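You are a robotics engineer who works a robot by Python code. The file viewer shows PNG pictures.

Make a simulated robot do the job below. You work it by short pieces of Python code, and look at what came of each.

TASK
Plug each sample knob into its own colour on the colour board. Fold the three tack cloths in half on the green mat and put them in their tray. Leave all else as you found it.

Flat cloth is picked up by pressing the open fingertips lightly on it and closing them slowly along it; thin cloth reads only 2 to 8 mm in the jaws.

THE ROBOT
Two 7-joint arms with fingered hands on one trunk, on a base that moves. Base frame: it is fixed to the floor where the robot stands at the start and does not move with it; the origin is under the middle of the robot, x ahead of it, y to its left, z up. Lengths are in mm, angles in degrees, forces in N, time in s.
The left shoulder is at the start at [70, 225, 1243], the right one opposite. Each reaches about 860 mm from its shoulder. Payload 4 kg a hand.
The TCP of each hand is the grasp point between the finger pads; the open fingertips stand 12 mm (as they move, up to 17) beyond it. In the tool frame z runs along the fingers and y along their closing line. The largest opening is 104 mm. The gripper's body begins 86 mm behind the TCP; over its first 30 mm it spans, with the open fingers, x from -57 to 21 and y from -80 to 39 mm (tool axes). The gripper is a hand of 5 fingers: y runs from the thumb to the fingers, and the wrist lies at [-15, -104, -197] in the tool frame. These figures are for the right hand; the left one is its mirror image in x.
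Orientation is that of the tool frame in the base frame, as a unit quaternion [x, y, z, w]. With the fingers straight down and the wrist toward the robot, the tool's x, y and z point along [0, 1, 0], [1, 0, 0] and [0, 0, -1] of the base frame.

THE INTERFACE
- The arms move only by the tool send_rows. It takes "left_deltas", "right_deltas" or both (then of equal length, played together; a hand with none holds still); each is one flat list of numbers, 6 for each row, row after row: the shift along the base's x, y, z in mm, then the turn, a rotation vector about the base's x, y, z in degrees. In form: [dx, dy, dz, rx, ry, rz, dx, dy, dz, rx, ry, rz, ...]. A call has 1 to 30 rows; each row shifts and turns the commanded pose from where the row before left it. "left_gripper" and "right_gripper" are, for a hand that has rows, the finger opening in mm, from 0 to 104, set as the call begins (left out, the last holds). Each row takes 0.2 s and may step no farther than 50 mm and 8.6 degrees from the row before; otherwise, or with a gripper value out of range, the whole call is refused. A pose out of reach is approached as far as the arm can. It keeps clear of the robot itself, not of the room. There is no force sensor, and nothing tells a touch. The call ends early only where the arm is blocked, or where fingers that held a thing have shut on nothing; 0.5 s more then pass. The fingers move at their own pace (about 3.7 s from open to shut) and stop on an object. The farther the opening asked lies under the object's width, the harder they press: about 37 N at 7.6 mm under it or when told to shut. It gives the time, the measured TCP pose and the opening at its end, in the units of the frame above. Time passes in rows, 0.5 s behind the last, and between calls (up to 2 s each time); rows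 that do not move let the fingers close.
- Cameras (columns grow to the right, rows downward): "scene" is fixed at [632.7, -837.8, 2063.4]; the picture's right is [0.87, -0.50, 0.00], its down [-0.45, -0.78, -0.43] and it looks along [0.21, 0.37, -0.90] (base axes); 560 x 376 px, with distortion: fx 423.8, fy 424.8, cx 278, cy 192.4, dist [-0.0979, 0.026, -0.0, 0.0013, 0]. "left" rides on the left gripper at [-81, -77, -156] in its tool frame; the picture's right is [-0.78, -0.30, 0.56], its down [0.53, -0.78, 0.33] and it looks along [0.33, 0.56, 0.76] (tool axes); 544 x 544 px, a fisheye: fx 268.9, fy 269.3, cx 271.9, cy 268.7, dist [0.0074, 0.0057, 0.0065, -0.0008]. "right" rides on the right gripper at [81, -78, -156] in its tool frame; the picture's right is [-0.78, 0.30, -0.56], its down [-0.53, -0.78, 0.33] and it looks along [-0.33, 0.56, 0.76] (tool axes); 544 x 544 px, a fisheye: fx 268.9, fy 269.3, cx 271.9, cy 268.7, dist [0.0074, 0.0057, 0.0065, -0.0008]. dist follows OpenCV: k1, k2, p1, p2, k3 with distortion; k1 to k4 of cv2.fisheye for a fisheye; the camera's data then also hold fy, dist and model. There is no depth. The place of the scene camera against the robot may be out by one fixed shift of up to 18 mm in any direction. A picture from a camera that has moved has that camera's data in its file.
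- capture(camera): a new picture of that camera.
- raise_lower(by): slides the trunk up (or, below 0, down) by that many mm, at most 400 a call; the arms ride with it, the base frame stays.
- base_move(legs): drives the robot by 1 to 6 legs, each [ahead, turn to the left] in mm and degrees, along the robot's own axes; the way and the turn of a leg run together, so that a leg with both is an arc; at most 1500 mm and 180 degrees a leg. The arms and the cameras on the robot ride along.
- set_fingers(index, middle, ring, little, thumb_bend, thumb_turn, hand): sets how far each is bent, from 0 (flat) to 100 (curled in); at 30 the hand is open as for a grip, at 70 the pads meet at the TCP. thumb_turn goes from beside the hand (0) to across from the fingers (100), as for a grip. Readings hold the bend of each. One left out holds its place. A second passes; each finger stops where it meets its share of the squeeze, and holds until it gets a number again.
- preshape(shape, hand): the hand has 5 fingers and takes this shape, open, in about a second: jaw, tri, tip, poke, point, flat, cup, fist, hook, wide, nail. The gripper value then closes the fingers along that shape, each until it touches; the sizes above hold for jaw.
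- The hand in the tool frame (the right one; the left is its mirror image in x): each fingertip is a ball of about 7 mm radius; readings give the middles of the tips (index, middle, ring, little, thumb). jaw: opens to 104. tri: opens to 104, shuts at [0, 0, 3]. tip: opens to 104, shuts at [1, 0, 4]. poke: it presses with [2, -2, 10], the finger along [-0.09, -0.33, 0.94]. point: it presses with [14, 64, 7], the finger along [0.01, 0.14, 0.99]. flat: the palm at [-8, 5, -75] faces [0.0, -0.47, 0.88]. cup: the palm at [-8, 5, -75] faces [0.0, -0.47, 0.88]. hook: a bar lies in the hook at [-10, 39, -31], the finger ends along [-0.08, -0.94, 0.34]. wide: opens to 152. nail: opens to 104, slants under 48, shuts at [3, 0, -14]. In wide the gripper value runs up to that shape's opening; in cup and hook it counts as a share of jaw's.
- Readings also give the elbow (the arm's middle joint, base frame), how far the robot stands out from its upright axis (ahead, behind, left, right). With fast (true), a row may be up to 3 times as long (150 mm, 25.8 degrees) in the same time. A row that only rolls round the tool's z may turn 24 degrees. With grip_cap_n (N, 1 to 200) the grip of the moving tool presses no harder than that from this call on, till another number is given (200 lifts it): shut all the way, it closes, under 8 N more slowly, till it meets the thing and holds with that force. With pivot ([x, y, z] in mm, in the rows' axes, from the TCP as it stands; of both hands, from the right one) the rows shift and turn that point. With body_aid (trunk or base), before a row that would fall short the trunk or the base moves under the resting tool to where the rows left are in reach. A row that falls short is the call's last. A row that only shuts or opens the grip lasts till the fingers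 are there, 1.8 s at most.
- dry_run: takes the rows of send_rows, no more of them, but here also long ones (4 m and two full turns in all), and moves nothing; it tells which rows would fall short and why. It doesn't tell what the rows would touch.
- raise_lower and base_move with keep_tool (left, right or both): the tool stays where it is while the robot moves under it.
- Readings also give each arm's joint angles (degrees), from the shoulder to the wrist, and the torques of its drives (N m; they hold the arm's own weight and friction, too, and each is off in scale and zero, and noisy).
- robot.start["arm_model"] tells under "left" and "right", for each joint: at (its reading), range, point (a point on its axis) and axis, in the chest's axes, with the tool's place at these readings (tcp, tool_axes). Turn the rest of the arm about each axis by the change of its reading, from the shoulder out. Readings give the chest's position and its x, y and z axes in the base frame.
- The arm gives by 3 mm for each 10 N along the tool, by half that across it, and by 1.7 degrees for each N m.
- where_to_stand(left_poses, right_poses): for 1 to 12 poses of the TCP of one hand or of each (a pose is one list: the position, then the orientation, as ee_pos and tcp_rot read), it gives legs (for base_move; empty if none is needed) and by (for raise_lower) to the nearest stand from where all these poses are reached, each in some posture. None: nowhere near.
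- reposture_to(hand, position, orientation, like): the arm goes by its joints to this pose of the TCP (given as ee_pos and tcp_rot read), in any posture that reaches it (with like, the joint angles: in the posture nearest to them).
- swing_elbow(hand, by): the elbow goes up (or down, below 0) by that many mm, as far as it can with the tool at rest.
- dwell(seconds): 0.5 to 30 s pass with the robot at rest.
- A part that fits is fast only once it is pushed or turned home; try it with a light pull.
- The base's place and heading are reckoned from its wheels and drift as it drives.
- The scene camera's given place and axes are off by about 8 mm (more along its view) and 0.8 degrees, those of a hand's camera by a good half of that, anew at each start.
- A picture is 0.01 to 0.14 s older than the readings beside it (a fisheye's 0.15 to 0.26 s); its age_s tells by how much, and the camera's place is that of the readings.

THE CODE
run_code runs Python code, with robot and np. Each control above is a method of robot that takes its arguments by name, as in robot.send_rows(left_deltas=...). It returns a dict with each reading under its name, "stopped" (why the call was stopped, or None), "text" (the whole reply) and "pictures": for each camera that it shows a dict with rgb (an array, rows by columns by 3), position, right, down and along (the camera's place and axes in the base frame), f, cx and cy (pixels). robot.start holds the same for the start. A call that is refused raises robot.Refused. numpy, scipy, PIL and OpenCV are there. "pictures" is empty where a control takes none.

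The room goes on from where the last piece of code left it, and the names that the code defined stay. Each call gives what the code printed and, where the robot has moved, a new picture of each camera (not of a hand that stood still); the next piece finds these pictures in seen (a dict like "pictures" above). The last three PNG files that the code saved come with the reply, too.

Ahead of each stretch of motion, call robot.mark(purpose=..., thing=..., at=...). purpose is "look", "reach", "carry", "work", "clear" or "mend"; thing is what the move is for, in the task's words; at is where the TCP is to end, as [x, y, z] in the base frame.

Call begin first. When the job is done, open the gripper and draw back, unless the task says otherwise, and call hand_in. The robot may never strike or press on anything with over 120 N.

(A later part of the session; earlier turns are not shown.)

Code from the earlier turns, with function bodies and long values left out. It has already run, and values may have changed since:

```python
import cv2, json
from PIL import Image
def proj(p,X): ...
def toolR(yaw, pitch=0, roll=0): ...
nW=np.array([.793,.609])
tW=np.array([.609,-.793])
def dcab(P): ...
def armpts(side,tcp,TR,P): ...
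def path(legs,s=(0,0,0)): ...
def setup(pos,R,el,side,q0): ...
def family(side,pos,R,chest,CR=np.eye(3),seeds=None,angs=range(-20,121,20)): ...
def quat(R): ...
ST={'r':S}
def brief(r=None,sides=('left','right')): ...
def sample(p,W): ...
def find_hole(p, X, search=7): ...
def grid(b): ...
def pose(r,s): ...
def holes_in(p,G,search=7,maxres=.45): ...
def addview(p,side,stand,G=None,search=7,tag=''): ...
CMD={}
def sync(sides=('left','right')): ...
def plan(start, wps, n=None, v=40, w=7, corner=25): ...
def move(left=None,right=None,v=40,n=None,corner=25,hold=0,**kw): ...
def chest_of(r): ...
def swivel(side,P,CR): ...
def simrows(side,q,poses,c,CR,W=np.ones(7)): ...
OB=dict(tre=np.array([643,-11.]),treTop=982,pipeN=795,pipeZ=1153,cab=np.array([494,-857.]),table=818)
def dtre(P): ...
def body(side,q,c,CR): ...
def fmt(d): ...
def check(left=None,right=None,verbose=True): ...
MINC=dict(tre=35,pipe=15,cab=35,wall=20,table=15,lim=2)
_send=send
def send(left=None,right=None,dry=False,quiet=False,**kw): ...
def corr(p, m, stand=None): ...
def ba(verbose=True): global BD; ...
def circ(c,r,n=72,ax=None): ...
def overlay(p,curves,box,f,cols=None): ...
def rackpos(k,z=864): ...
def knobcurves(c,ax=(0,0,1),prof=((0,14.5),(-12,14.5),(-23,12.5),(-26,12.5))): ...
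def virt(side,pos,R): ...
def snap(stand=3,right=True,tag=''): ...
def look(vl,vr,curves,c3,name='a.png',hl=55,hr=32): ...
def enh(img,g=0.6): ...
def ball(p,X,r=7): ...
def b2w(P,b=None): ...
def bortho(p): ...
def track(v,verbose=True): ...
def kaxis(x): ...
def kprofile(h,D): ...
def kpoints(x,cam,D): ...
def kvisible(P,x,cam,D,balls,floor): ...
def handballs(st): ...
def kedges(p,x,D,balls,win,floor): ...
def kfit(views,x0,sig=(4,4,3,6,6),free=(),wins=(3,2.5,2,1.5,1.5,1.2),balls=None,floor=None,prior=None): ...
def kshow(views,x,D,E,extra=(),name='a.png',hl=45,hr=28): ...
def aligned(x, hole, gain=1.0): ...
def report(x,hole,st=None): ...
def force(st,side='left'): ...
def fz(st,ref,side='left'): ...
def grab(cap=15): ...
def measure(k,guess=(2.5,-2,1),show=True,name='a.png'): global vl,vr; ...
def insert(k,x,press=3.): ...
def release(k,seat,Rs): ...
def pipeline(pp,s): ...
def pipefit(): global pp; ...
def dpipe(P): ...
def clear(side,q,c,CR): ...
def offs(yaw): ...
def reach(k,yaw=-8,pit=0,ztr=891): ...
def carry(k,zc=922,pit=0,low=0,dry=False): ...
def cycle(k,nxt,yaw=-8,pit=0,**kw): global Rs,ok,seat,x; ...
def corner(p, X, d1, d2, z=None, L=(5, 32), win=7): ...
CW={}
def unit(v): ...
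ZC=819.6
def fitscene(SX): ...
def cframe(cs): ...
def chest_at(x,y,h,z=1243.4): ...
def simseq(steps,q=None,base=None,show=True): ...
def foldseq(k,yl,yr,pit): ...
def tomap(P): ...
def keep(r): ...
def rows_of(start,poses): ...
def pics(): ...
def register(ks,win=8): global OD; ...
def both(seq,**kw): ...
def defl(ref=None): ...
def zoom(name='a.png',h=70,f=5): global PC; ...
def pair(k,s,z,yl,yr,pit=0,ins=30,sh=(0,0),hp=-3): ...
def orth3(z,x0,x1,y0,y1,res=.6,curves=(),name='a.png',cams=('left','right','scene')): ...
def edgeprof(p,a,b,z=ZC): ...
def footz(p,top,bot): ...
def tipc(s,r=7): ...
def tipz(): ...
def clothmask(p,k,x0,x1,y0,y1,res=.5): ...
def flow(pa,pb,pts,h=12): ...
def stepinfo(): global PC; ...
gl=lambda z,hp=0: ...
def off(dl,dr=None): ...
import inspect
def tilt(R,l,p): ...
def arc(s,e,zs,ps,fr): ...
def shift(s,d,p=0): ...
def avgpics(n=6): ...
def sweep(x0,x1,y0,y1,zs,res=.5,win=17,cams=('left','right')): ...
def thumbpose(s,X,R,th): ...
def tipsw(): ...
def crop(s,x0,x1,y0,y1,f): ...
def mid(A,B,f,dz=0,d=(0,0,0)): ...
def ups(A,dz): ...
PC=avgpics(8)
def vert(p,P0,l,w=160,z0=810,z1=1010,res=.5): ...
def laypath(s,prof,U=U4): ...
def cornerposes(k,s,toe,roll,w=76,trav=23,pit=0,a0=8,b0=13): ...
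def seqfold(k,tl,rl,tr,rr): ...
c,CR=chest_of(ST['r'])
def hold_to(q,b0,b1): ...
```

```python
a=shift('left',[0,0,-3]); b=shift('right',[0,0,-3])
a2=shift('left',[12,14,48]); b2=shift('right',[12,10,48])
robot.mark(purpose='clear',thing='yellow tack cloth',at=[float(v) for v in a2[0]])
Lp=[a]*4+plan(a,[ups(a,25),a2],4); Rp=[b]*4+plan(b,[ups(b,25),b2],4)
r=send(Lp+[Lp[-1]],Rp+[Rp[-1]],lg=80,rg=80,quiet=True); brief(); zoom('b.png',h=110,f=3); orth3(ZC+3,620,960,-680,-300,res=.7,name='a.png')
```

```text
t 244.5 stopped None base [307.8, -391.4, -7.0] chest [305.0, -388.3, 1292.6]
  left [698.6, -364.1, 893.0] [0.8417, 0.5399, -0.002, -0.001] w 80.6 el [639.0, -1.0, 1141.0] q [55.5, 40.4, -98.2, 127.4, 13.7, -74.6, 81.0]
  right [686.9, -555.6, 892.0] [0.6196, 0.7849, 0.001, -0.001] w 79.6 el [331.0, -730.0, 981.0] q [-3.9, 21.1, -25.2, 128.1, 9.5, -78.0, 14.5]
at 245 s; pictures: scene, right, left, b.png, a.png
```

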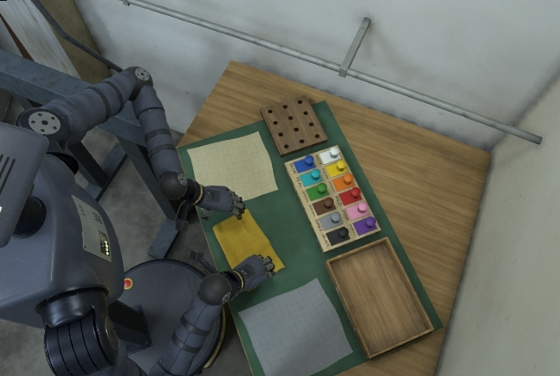

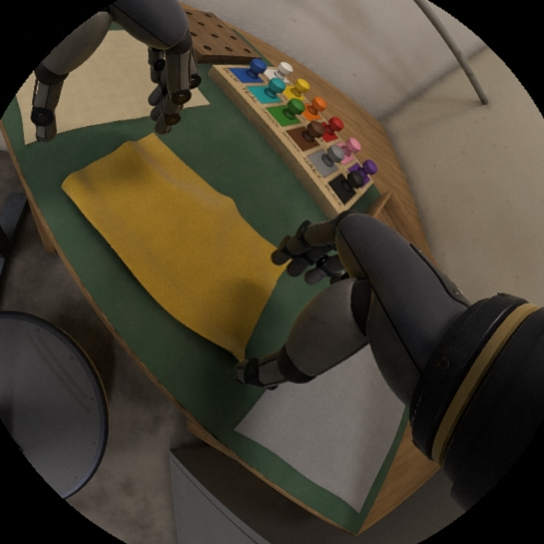

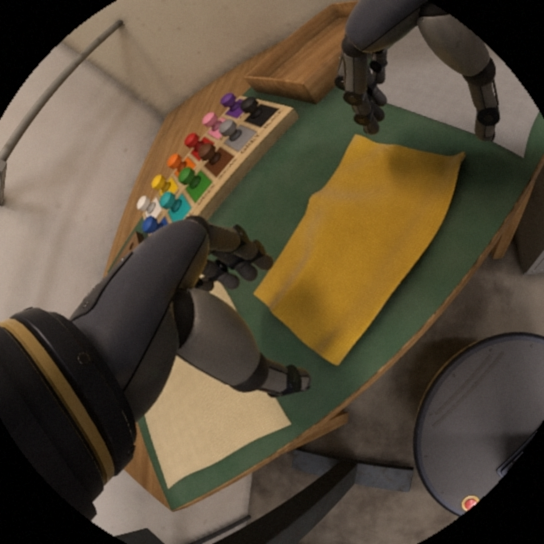

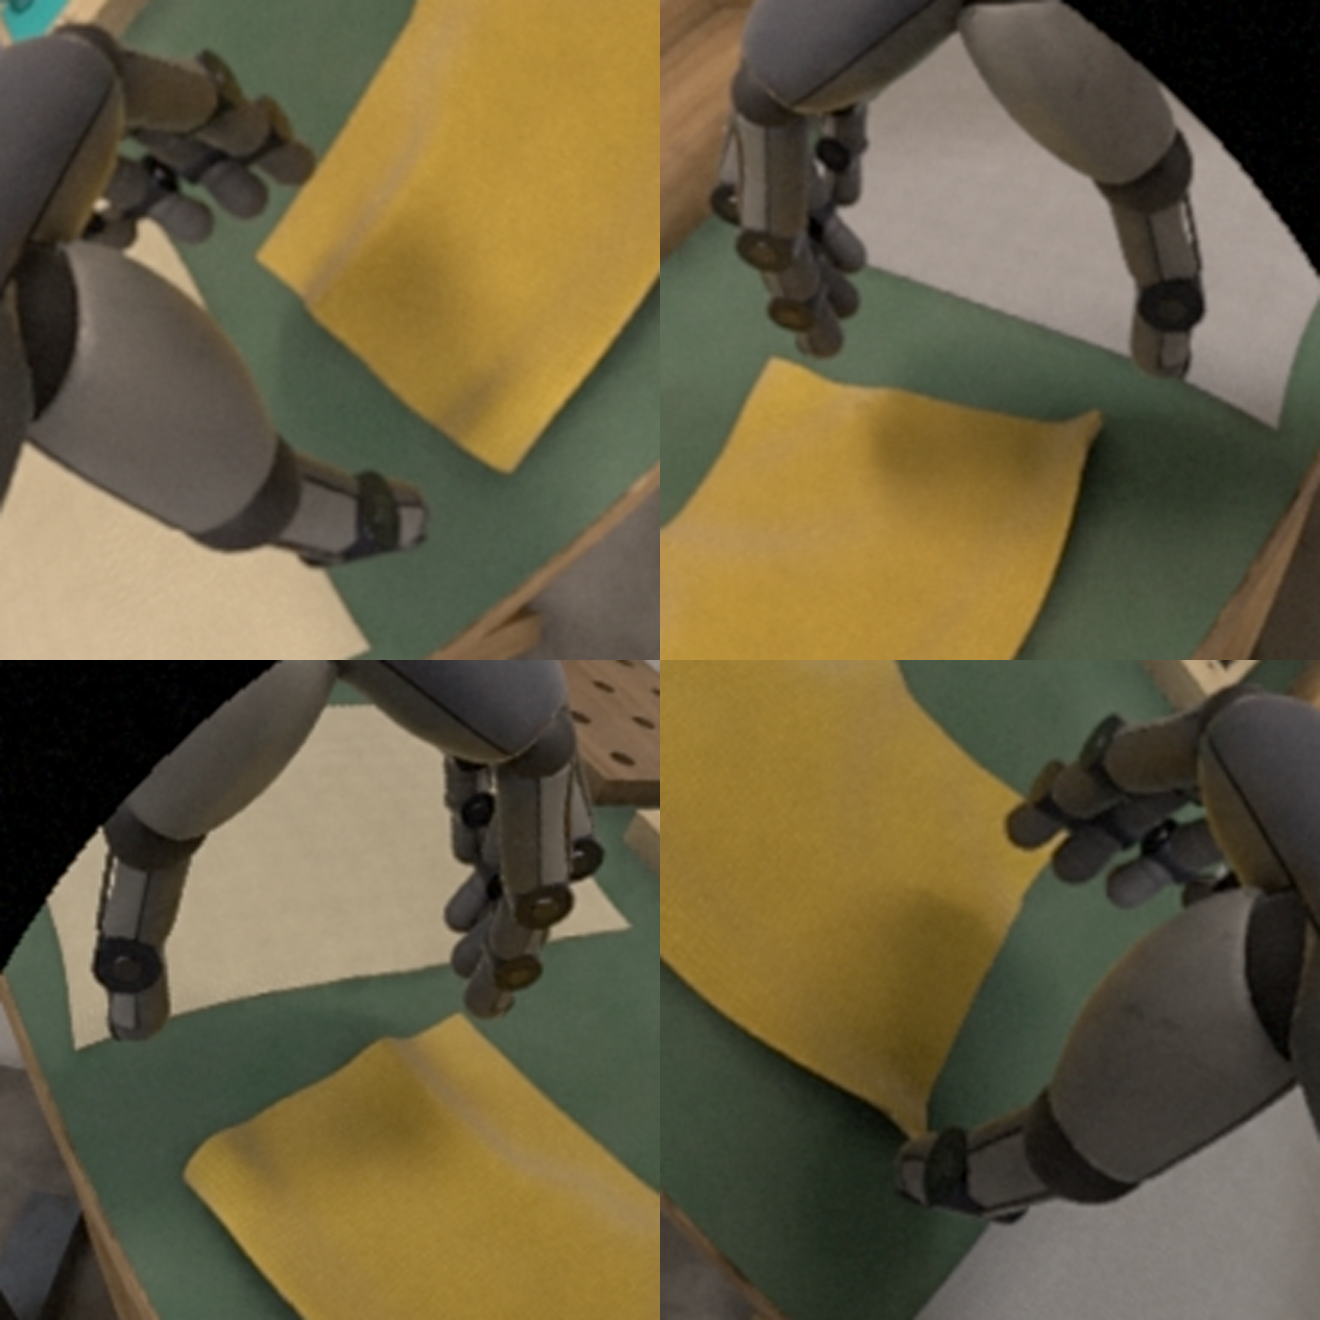

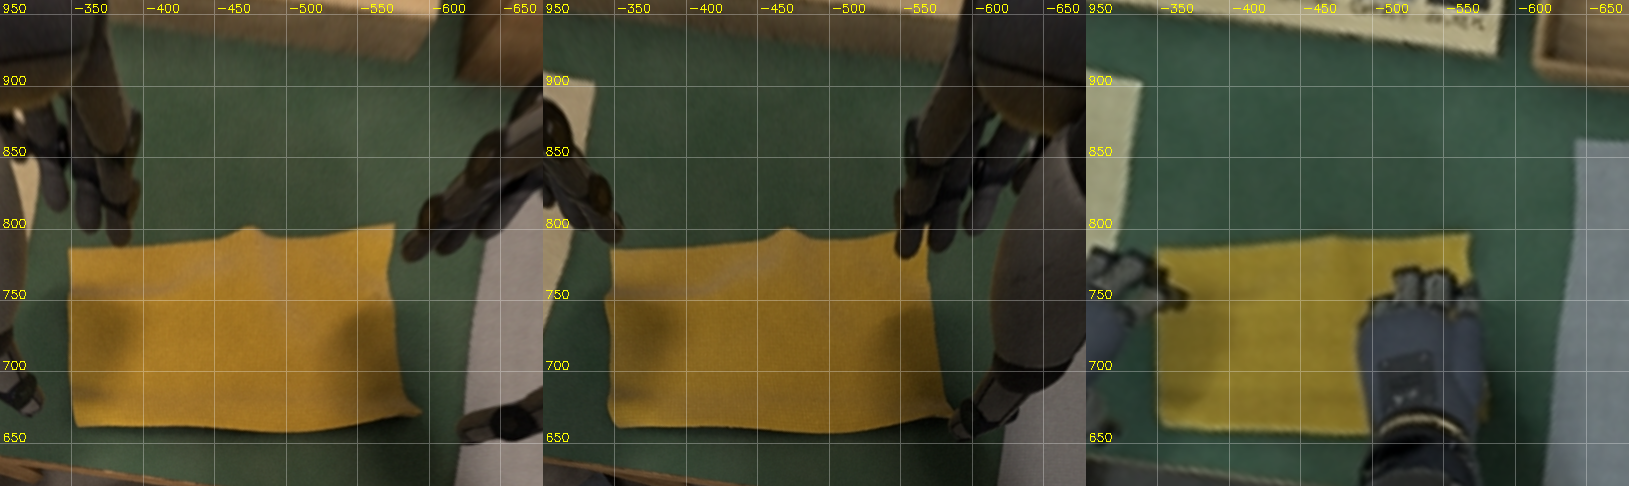

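```python
PRM=dict(tl=8,rl=24,tr=33,rr=14)
AL,BL,U5,L5=cornerposes('cream','left',PRM['tl'],PRM['rl'],w=80); AR,BR,_,_=cornerposes('cream','right',PRM['tr'],PRM['rr'],w=80)
hL=ups(AL,16); hR=ups(AR,16)
wl=[mid(CMD['left'],hL,.55,28,(15,0,0)),mid(CMD['left'],hL,.9,22),hL]; wr=[mid(CMD['right'],hR,.5,22,(10,0,0)),mid(CMD['right'],hR,.9,16),hR]
n=13
Lp=plan(CMD['left'],wl,n-1)+[hL]*2; Rp=plan(CMD['right'],wr,n)+[hR]
print(AL[0],AR[0]); send(Lp,Rp,dry=True)
print(_send(Lp,Rp,dry=True))
```

```text
[756.  -91.7 830.7] [ 713.5 -256.7  830.9]
left tre 49 pipe 173 cab 443 wall 337 table 57 lim 15 | el [ 539.9  116.4 1213.6] sw 111
right tre 190 pipe 369 cab 141 wall 458 table 51 lim 12 | el [ 404.  -547.5  975.1] sw -4
arms 28
[] every row is in reach
every row is in reach
left fingertips at the last pose, as now bent (base frame): [[802.0, -112.0, 841.0], [807.0, -98.0, 848.0], [812.0, -85.0, 859.0], [816.0, -78.0, 879.0], [715.0, -75.0, 845.0]]
right fingertips at the last pose, as now bent (base frame): [[758.0, -235.0, 844.0], [764.0, -250.0, 840.0], [770.0, -265.0, 840.0], [778.0, -283.0, 851.0], [671.0, -274.0, 844.0]]
at 245 s; pictures: scene
```

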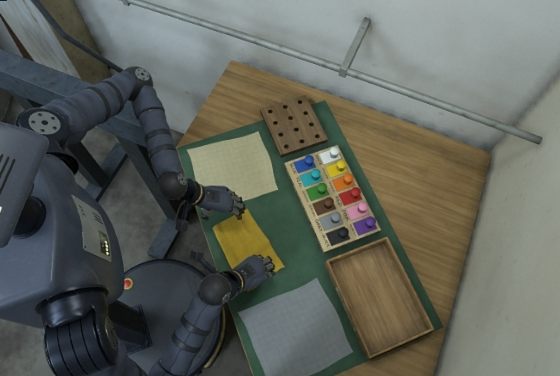

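```python
def levelR(s,h,roll,F,bias=0.3):
    F=np.array(F); best=None
    for p in np.arange(-6,10,.1):
        R=toolR(h,p,roll); z=(F@R.T)[:,2]; e=abs(z[4]+bias-z[:4].min())
        if best is None or e<best[0]: best=(e,p,R)
    return best[2],best[1]
def cstart(k,s,toe,roll,z,a0=8,b0=13):
    cs=CW[k][:,:2]; u,l,h=cframe(cs); sg=1 if s=='left' else -1; c0=cs[0] if s=='left' else cs[1]
    F=ST['r'][s+'_fingertips']; R,p=levelR(s,h-sg*toe,roll,F); th=np.r_[c0+u*a0-l*sg*b0,z]
    print(s,'pitch',round(p,1),'thumb',th.round(1)); return (th-R@np.array(F[4]),R)
hL=cstart('cream','left',8,24,842); hR=cstart('cream','right',33,12,842)
wl=[mid(CMD['left'],hL,.55,28,(15,0,0)),mid(CMD['left'],hL,.9,22),hL]; wr=[mid(CMD['right'],hR,.5,22,(10,0,0)),mid(CMD['right'],hR,.9,16),hR]
Lp=plan(CMD['left'],wl,12)+[hL]*3; Rp=plan(CMD['right'],wr,13)+[hR]*2
robot.mark(purpose='reach',thing='cream tack cloth (near corners)',at=[float(v) for v in hL[0]])
r=send(Lp,Rp); brief(); tipsw(); zoom('b.png',h=130,f=2.5); orth3(ZC,620,980,-400,0,res=.75,name='a.png',curves=[CW['cream']])
```

```text
left pitch 2.4 thumb [711.4 -73.9 842. ]
right pitch 1.8 thumb [ 668.3 -273.   842. ]
left tre 43 pipe 174 cab 443 wall 340 table 57 lim 14 | el [ 536.2  117.9 1212.8] sw 112
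right tre 184 pipe 368 cab 142 wall 459 table 52 lim 12 | el [ 398.8 -547.2  974.3] sw -4
arms 27
t 247.6 stopped None base [307.8, -391.4, -7.0] chest [304.6, -388.2, 1293.5]
  left [756.3, -91.9, 846.8] [0.8049, 0.5553, 0.182, -0.1029] w 81.0 el [534.0, 118.0, 1213.0] q [52.8, 70.8, -105.2, 120.3, -5.8, -58.6, 73.0]
  right [712.9, -255.9, 846.9] [0.5663, 0.8175, 0.072, -0.0759] w 79.6 el [465.0, -606.0, 985.0] q [18.9, -1.8, -63.2, 92.7, -0.3, -65.6, 44.2]
left [[798.7, -112.9, 842.8], [803.6, -97.6, 849.6], [808.8, -84.6, 859.7], [812.6, -78.5, 880.1], [711.9, -72.8, 842.7]]
right [[754.7, -234.0, 845.9], [760.5, -248.6, 842.6], [766.4, -264.1, 842.9], [774.4, -281.1, 854.3], [668.2, -272.3, 842.2]]
at 248 s; pictures: scene, right, left, b.png, a.png
```

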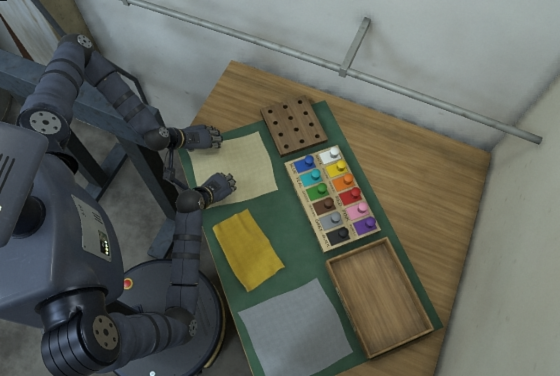

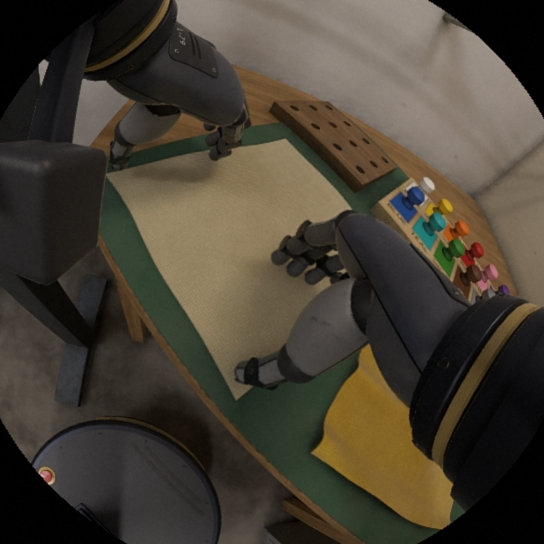

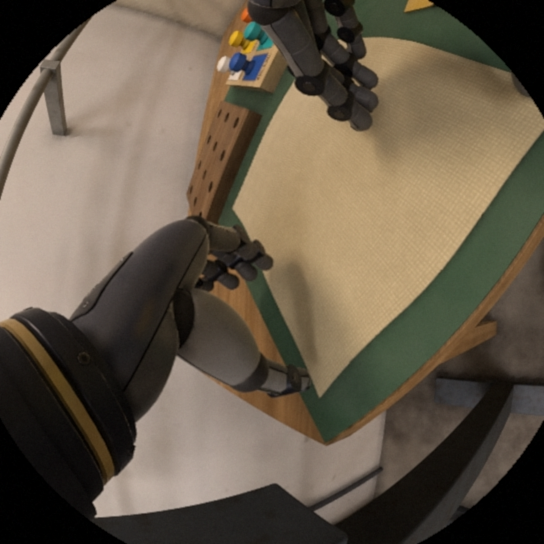

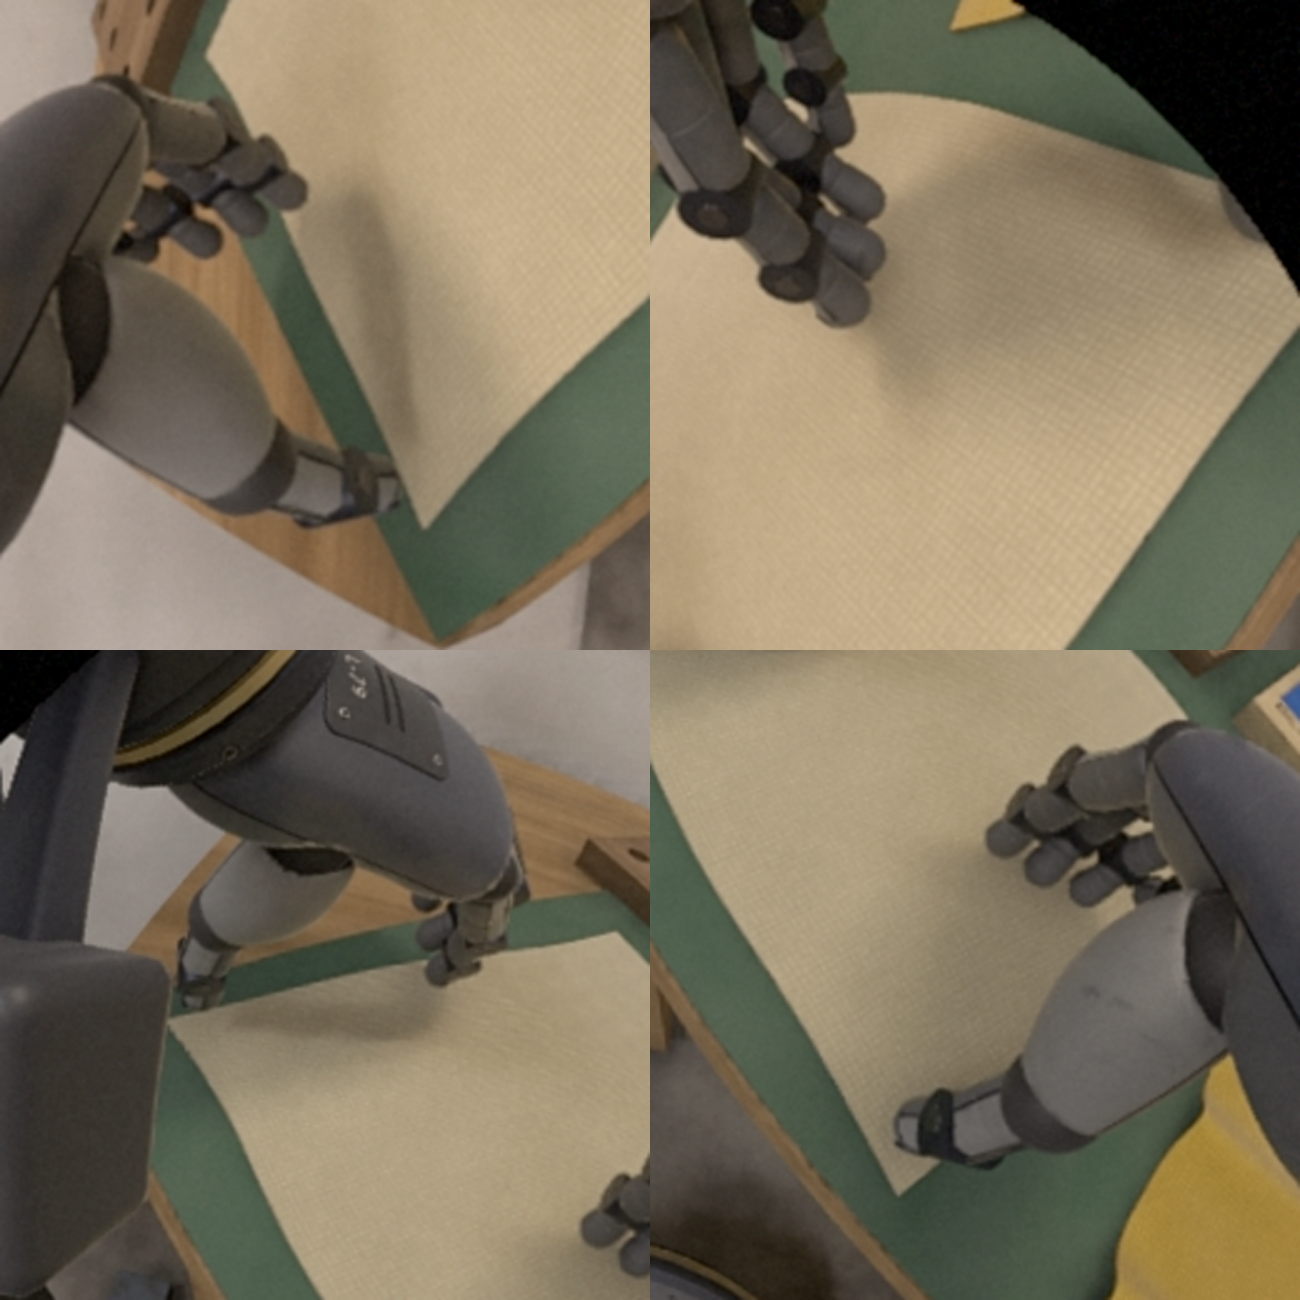

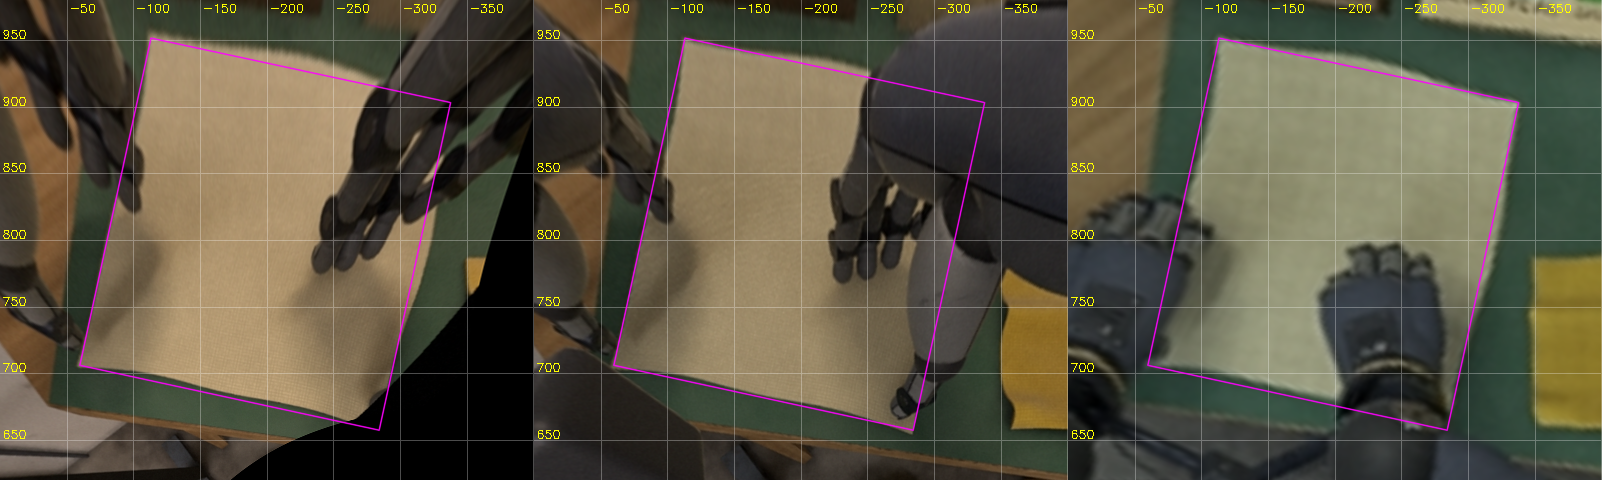

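```python
Image.fromarray(cv2.resize(enh(PC['right']['rgb'][330:480,290:430],.8),None,fx=7,fy=7,interpolation=cv2.INTER_CUBIC)).save('c.png')
def sh(s,d): return (CMD[s][0]+np.array(d,float),CMD[s][1])
a=sh('left',U5*1.5-L5*1+[0,0,-15.8]); b=sh('right',U5*2+[0,0,-15.4])
robot.mark(purpose='reach',thing='cream tack cloth (pinch the near corners)',at=[float(v) for v in a[0]])
r=move(left=[a],right=[b],n=3,hold=1,quiet=True); brief(); tipsw()
for s in('left','right'): print(s,'off',(pose(ST['r'],s)[0]-CMD[s][0]).round(1))
r=send([a]*6,[b]*6,lg=54,rg=54,grip_cap_n=10,quiet=True); brief(); tipsw(); zoom('b.png',h=130,f=2.5)
```

```text
Traceback (most recent call last):
  File "code116", line 5, in <module>
    r=move(left=[a],right=[b],n=3,hold=1,quiet=True); brief(); tipsw()
  File "code20", line 43, in move
    return send(pl_,pr_,**kw)
  File "code24", line 23, in send
    if bad: raise RuntimeError(f'clearance {bad}')
            ^^^^^^^^^^^^^^^^^^^^^^^^^^^^^^^^^^^^^^
RuntimeError: clearance [('left', 'tre', 32)]
at 248 s; pictures: c.png
```

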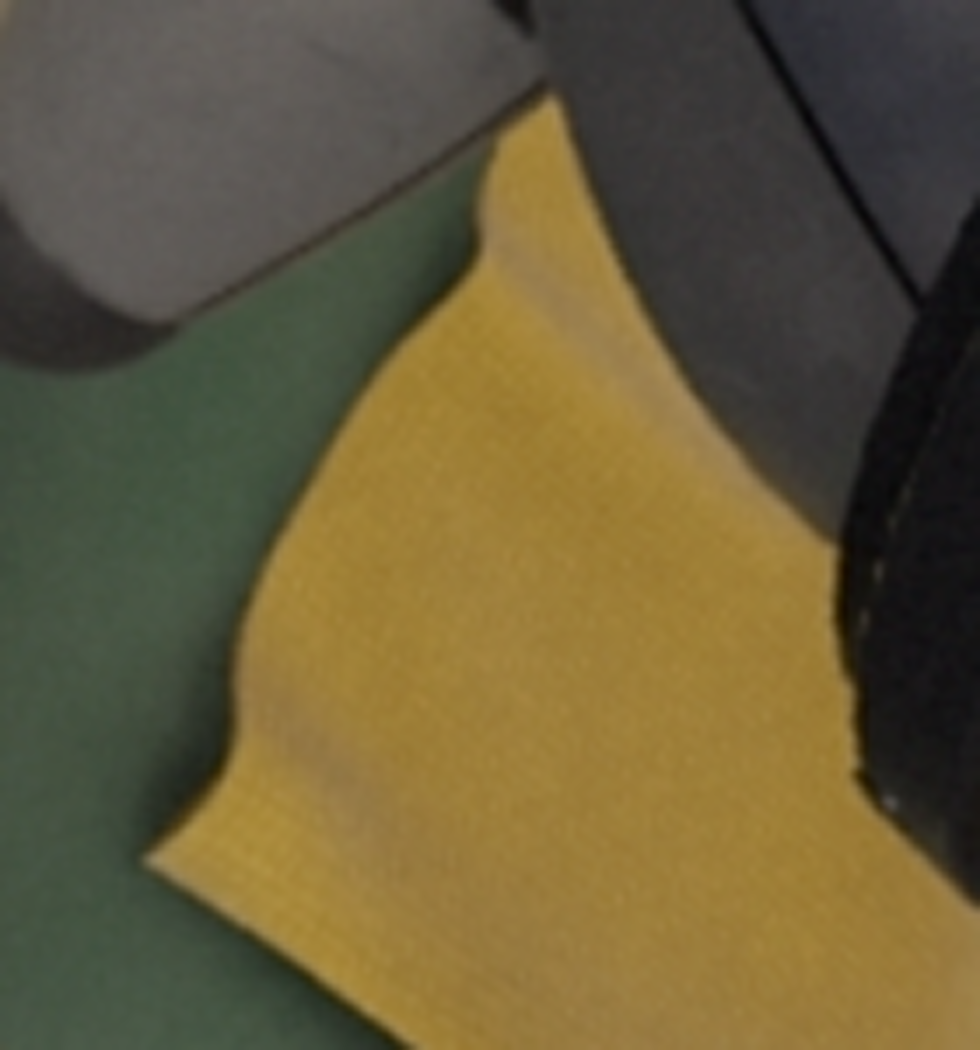

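```python
im=cv2.resize(enh(PC['left']['rgb'],.6),None,fx=2,fy=2,interpolation=cv2.INTER_CUBIC).copy(); im2=cv2.resize(enh(PC['scene']['rgb'][60:260,60:260],.7),None,fx=5.44,fy=5.44,interpolation=cv2.INTER_CUBIC).copy()
T0=OB['tre']
def P3(a,b,z): return np.r_[T0+nW*a+tW*b,z]
segs=[(P3(-40,0,982),P3(40,0,982)),(P3(40,0,982),P3(40,-200,982)),(P3(-40,0,982),P3(-40,-200,982)),(P3(40,0,982),P3(40,0,900)),(P3(-40,0,982),P3(-40,0,900))]
for A_,B_ in segs:
    X=np.linspace(A_,B_,30)
    cv2.polylines(im,[np.round(proj(PC['left'],X)*2+.5).astype(np.int32)],False,(255,0,255),1); cv2.polylines(im2,[np.round((proj(PC['scene'],X)-60+.5)*5.44).astype(np.int32)],False,(255,0,255),1)
Image.fromarray(np.hstack([im,im2])).save('a.png')
```

```text
at 248 s; pictures: none, as the robot has not moved
```

View /tmp/a.png

```text
The path /tmp/a.png does not exist. Please provide a valid path.
```

```python
Image.fromarray(np.hstack([im,im2])).resize((1632,816)).save('d.png'); import os; print(os.getcwd(),im.shape,im2.shape)
```

```text
/workdir/runs/start0 (1088, 1088, 3) (1088, 1088, 3)
at 248 s; pictures: d.png
```

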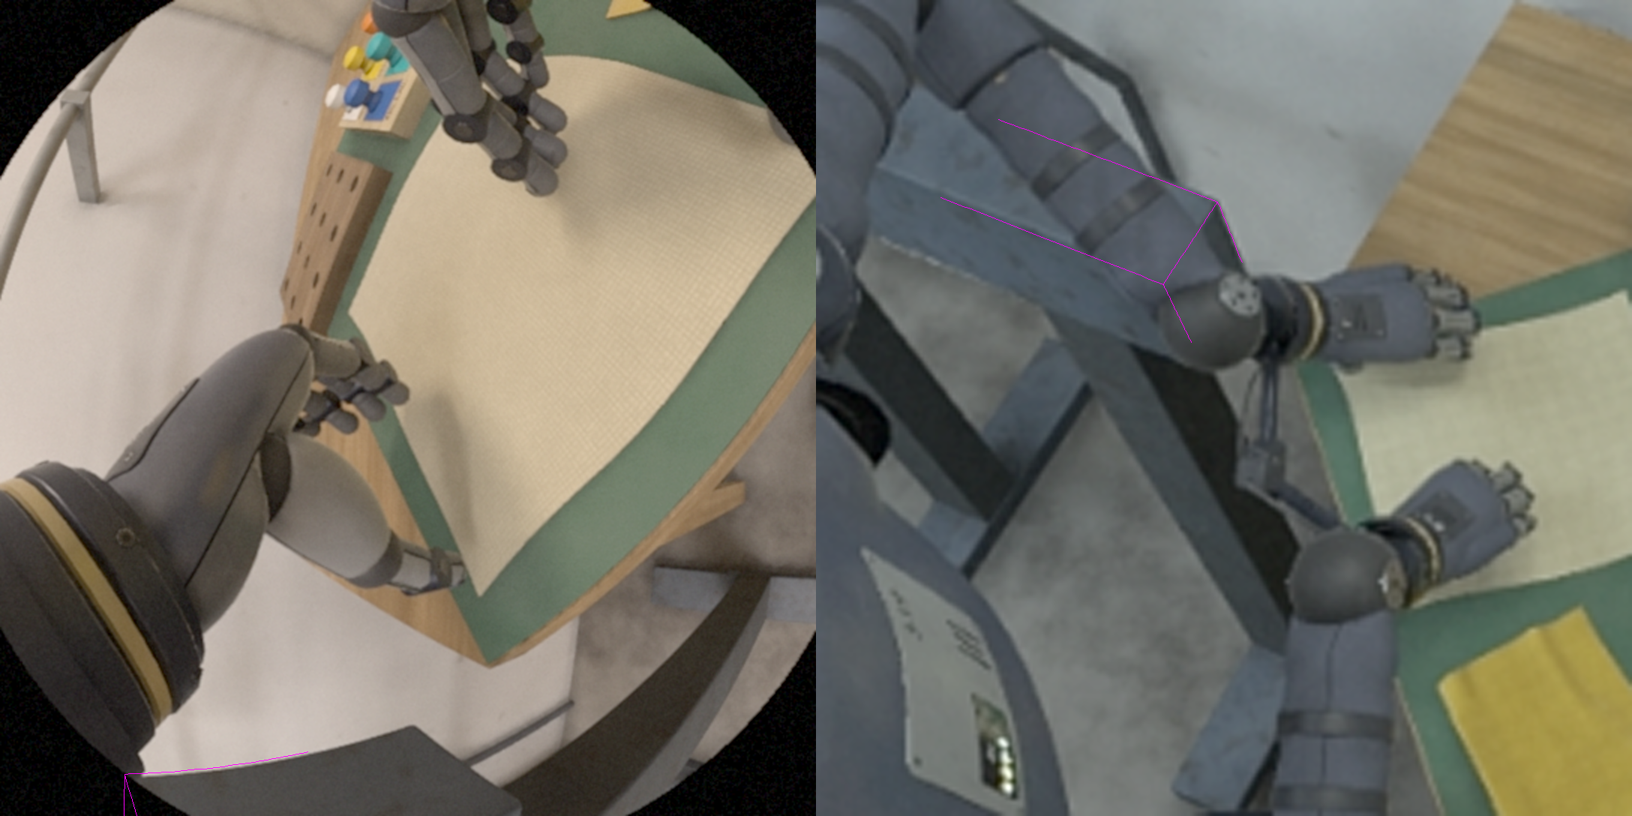

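```python
MINC['tre']=22
r=move(left=[a],right=[b],n=3,hold=1,quiet=True); brief(); tipsw()
for s in('left','right'): print(s,'off',(pose(ST['r'],s)[0]-CMD[s][0]).round(1))
r=send([a]*5,[b]*5,lg=54,rg=54,grip_cap_n=10,quiet=True); brief(); tipsw(); zoom('b.png',h=130,f=2.5)
```

```text
t 248.6 stopped None base [307.8, -391.4, -7.0] chest [303.5, -389.1, 1293.6]
  left [757.4, -94.6, 832.9] [0.8045, 0.5557, 0.1821, -0.1039] w 80.6 el [540.0, 113.0, 1204.0] q [51.5, 68.8, -105.3, 117.7, -7.1, -58.3, 74.5]
  right [714.8, -256.6, 833.4] [0.5662, 0.8174, 0.075, -0.0749] w 79.2 el [476.0, -614.0, 989.0] q [21.2, -0.5, -66.3, 90.3, 0.7, -62.8, 47.8]
left [[799.9, -115.6, 828.8], [804.7, -100.2, 835.7], [809.9, -87.3, 845.7], [813.7, -81.2, 866.2], [713.5, -74.9, 829.2]]
right [[756.7, -234.7, 832.7], [762.4, -249.3, 829.3], [768.3, -264.8, 829.6], [776.3, -281.9, 841.0], [670.2, -273.0, 828.4]]
left off [ 0.3 -0.3  2.5]
right off [-0.2  0.4  2.1]
t 250.5 stopped None base [307.8, -391.4, -7.0] chest [304.7, -388.7, 1293.4]
  left [759.8, -95.0, 833.4] [0.8044, 0.5557, 0.1851, -0.0999] w 41.0 el [539.0, 113.0, 1204.0] q [51.4, 68.9, -105.2, 117.7, -7.8, -58.2, 74.9]
  right [716.8, -256.1, 834.1] [0.5656, 0.8179, 0.0761, -0.073] w 40.0 el [476.0, -614.0, 989.0] q [21.3, -0.5, -66.3, 90.3, 0.5, -62.6, 47.7]
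left [[787.0, -109.2, 828.8], [787.8, -94.4, 836.1], [788.4, -79.4, 845.4], [792.5, -71.4, 862.8], [736.6, -84.0, 830.6]]
right [[740.1, -240.6, 833.4], [747.2, -256.0, 829.9], [751.1, -271.3, 828.6], [756.2, -289.2, 838.5], [693.6, -263.8, 830.0]]
at 250 s; pictures: scene, right, left, b.png
```

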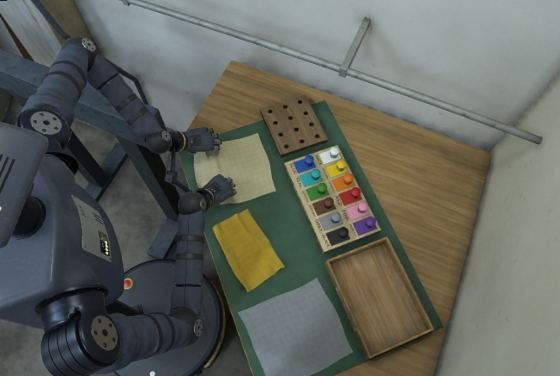

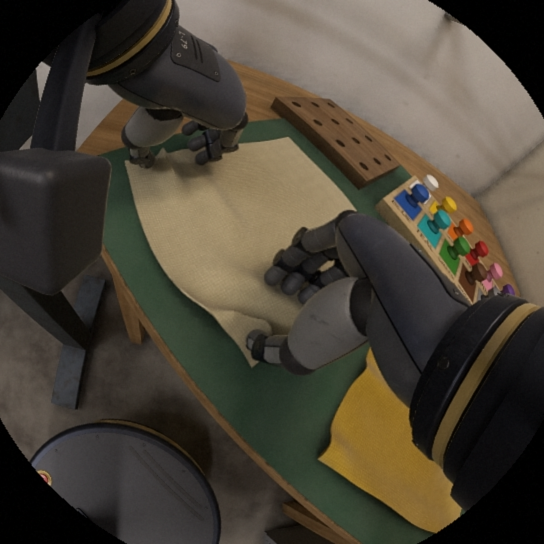

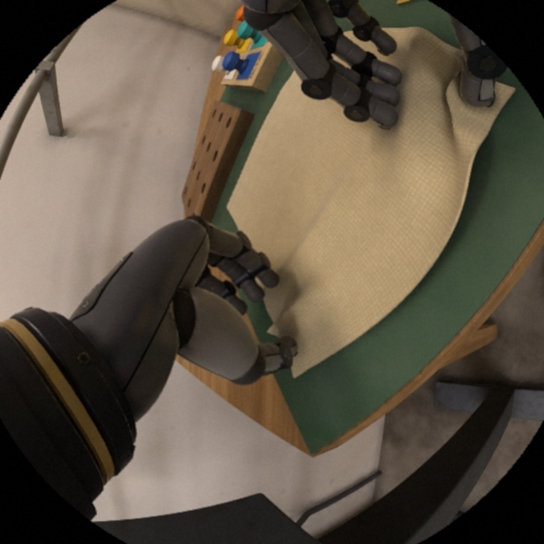

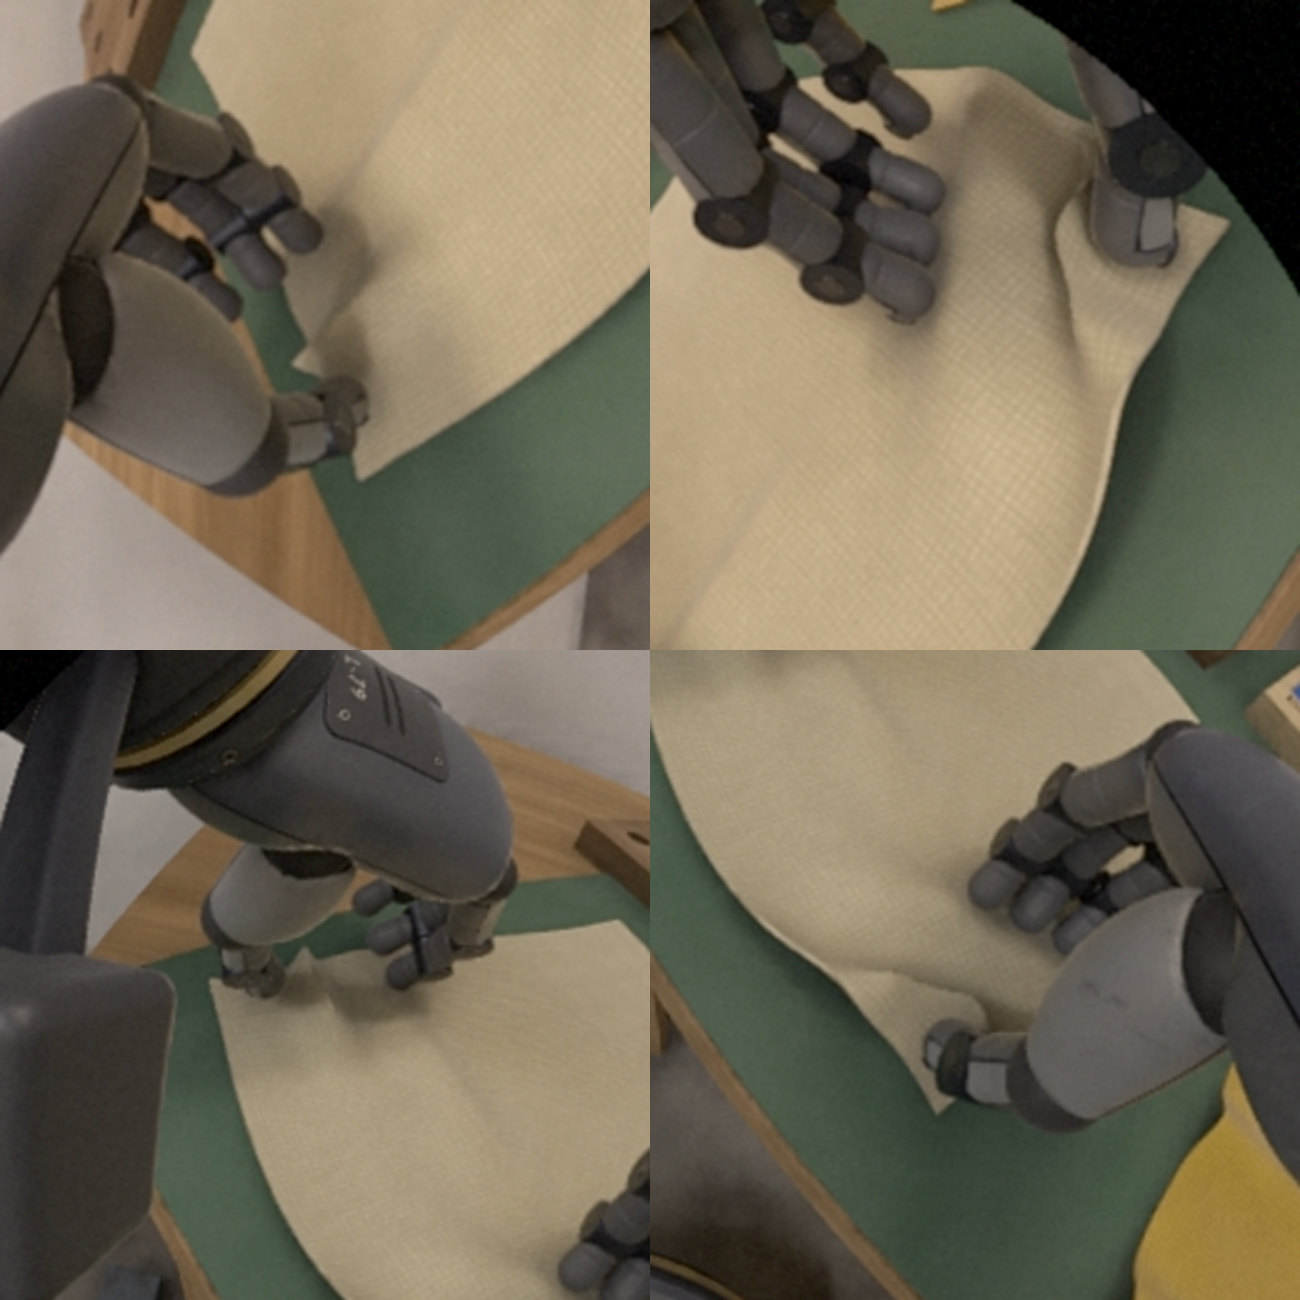

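```python
def backrows(s,d,dz,n,hold):
    P,R=CMD[s]; hd=np.r_[unit(R[:2,1]),0]
    o=[(P-hd*d*(i+1)/n+[0,0,dz*min(1,(i+1)/2)],R) for i in range(n)]; return o+[o[-1]]*hold
r=send(backrows('left',15,1.0,7,3),backrows('right',18,1.2,7,3),lg=0,rg=0,grip_cap_n=10); brief(); tipsw(); zoom('b.png',h=130,f=2.5)
```

```text
left tre 30 pipe 198 cab 630 wall 341 table 41 lim 25 | el [ 531.2  117.7 1206.9] sw 114
right tre 183 pipe 379 cab 173 wall 460 table 38 lim 23 | el [ 464.1 -623.6  984.2] sw 23
arms 27
t 253.0 stopped None base [307.8, -391.4, -7.0] chest [304.7, -388.8, 1293.4]
  left [745.0, -89.5, 834.0] [0.8045, 0.5558, 0.1841, -0.0999] w 11.9 el [530.0, 119.0, 1208.0] q [49.9, 70.7, -105.5, 119.6, -9.9, -58.5, 76.0]
  right [699.5, -262.1, 834.9] [0.5654, 0.8178, 0.076, -0.076] w 14.4 el [464.0, -622.0, 984.0] q [19.2, 1.2, -66.8, 94.0, -0.8, -63.9, 48.3]
left [[755.9, -96.6, 829.4], [757.3, -83.3, 835.7], [761.0, -68.5, 845.2], [765.8, -60.3, 862.7], [740.5, -88.8, 832.9]]
right [[707.1, -252.3, 834.0], [719.0, -266.1, 828.9], [724.1, -281.5, 830.2], [726.0, -300.1, 837.5], [695.2, -262.8, 835.1]]
at 253 s; pictures: scene, right, left, b.png
```

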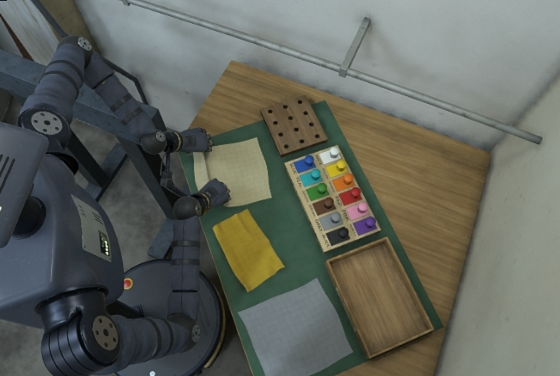

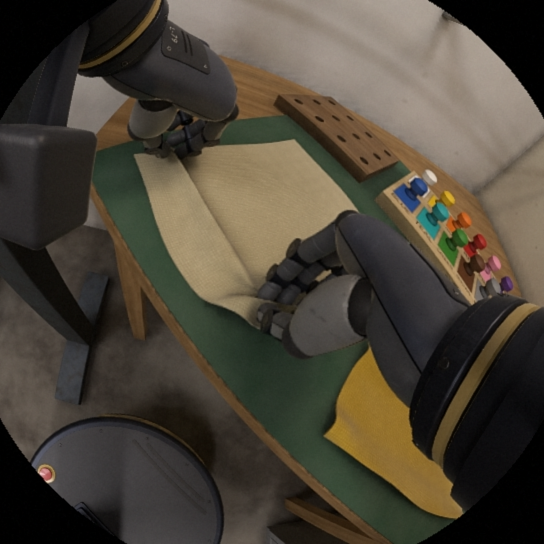

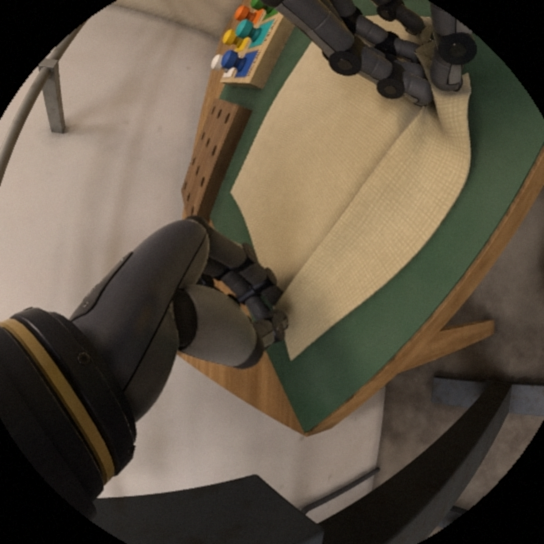

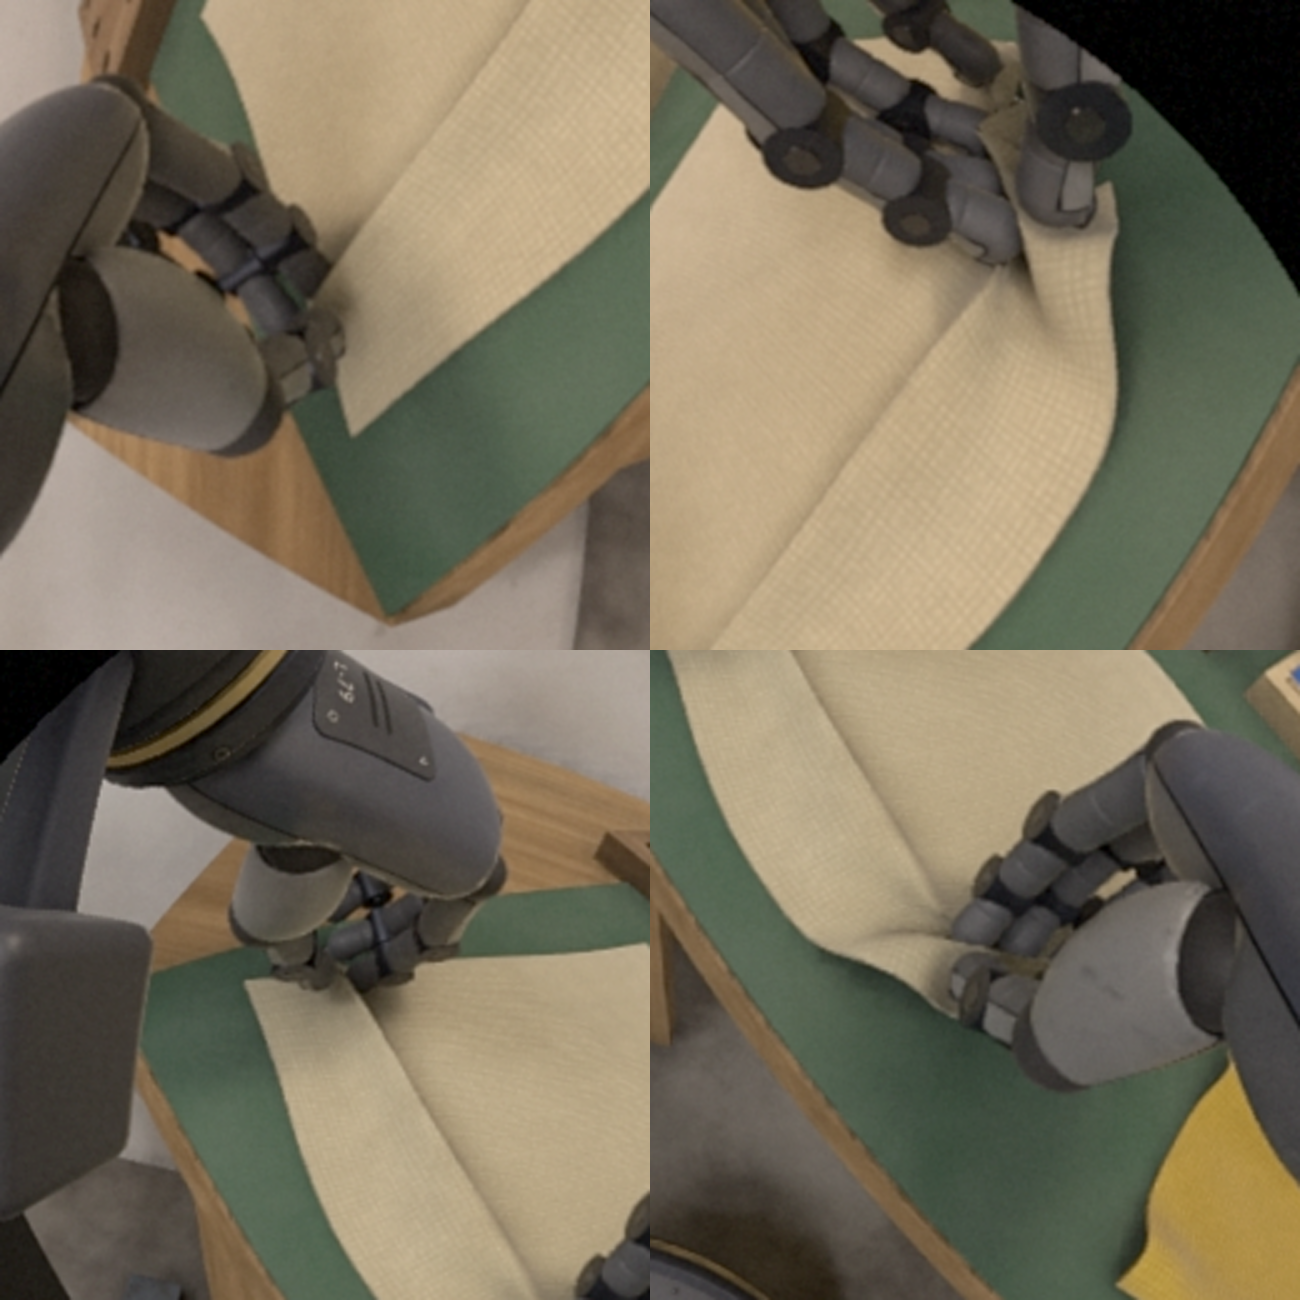

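```python
gL,gR=CMD['left'],CMD['right']
Lp=[sh('left',[0,0,z]) for z in(1.2,2.2,3,3.5,8,16,24,28,28)]; Rp=[sh('right',[0,0,z]) for z in(1.2,2.2,3,3.5,8,16,24,28,28)]
robot.mark(purpose='work',thing='cream tack cloth (fold in half)',at=[float(v) for v in gL[0]+U5*185+[0,0,12]])
r=send(Lp,Rp,quiet=True); brief(); tipsw(); zoom('b.png',h=130,f=2.5); orth3(ZC,620,980,-400,0,res=.75,name='a.png',curves=[CW['cream']])
```

```text
t 255.0 stopped None base [307.8, -391.4, -7.0] chest [304.8, -388.3, 1293.4]
  left [743.1, -88.1, 859.9] [0.8046, 0.5558, 0.1821, -0.1029] w 5.4 el [521.0, 126.0, 1221.0] q [51.9, 73.8, -104.2, 124.0, -6.2, -59.6, 72.2]
  right [698.5, -262.7, 860.4] [0.5667, 0.8171, 0.0721, -0.077] w 7.6 el [469.0, -621.0, 986.0] q [20.0, 0.8, -65.9, 97.9, 0.4, -68.9, 47.4]
left [[750.3, -95.5, 854.1], [753.5, -79.4, 861.6], [756.5, -66.1, 871.0], [759.9, -58.7, 888.9], [737.5, -85.6, 859.0]]
right [[704.3, -253.4, 859.7], [711.6, -268.3, 855.0], [721.8, -281.2, 855.4], [720.5, -301.1, 862.9], [692.1, -263.6, 858.9]]
at 255 s; pictures: scene, right, left, b.png, a.png
```

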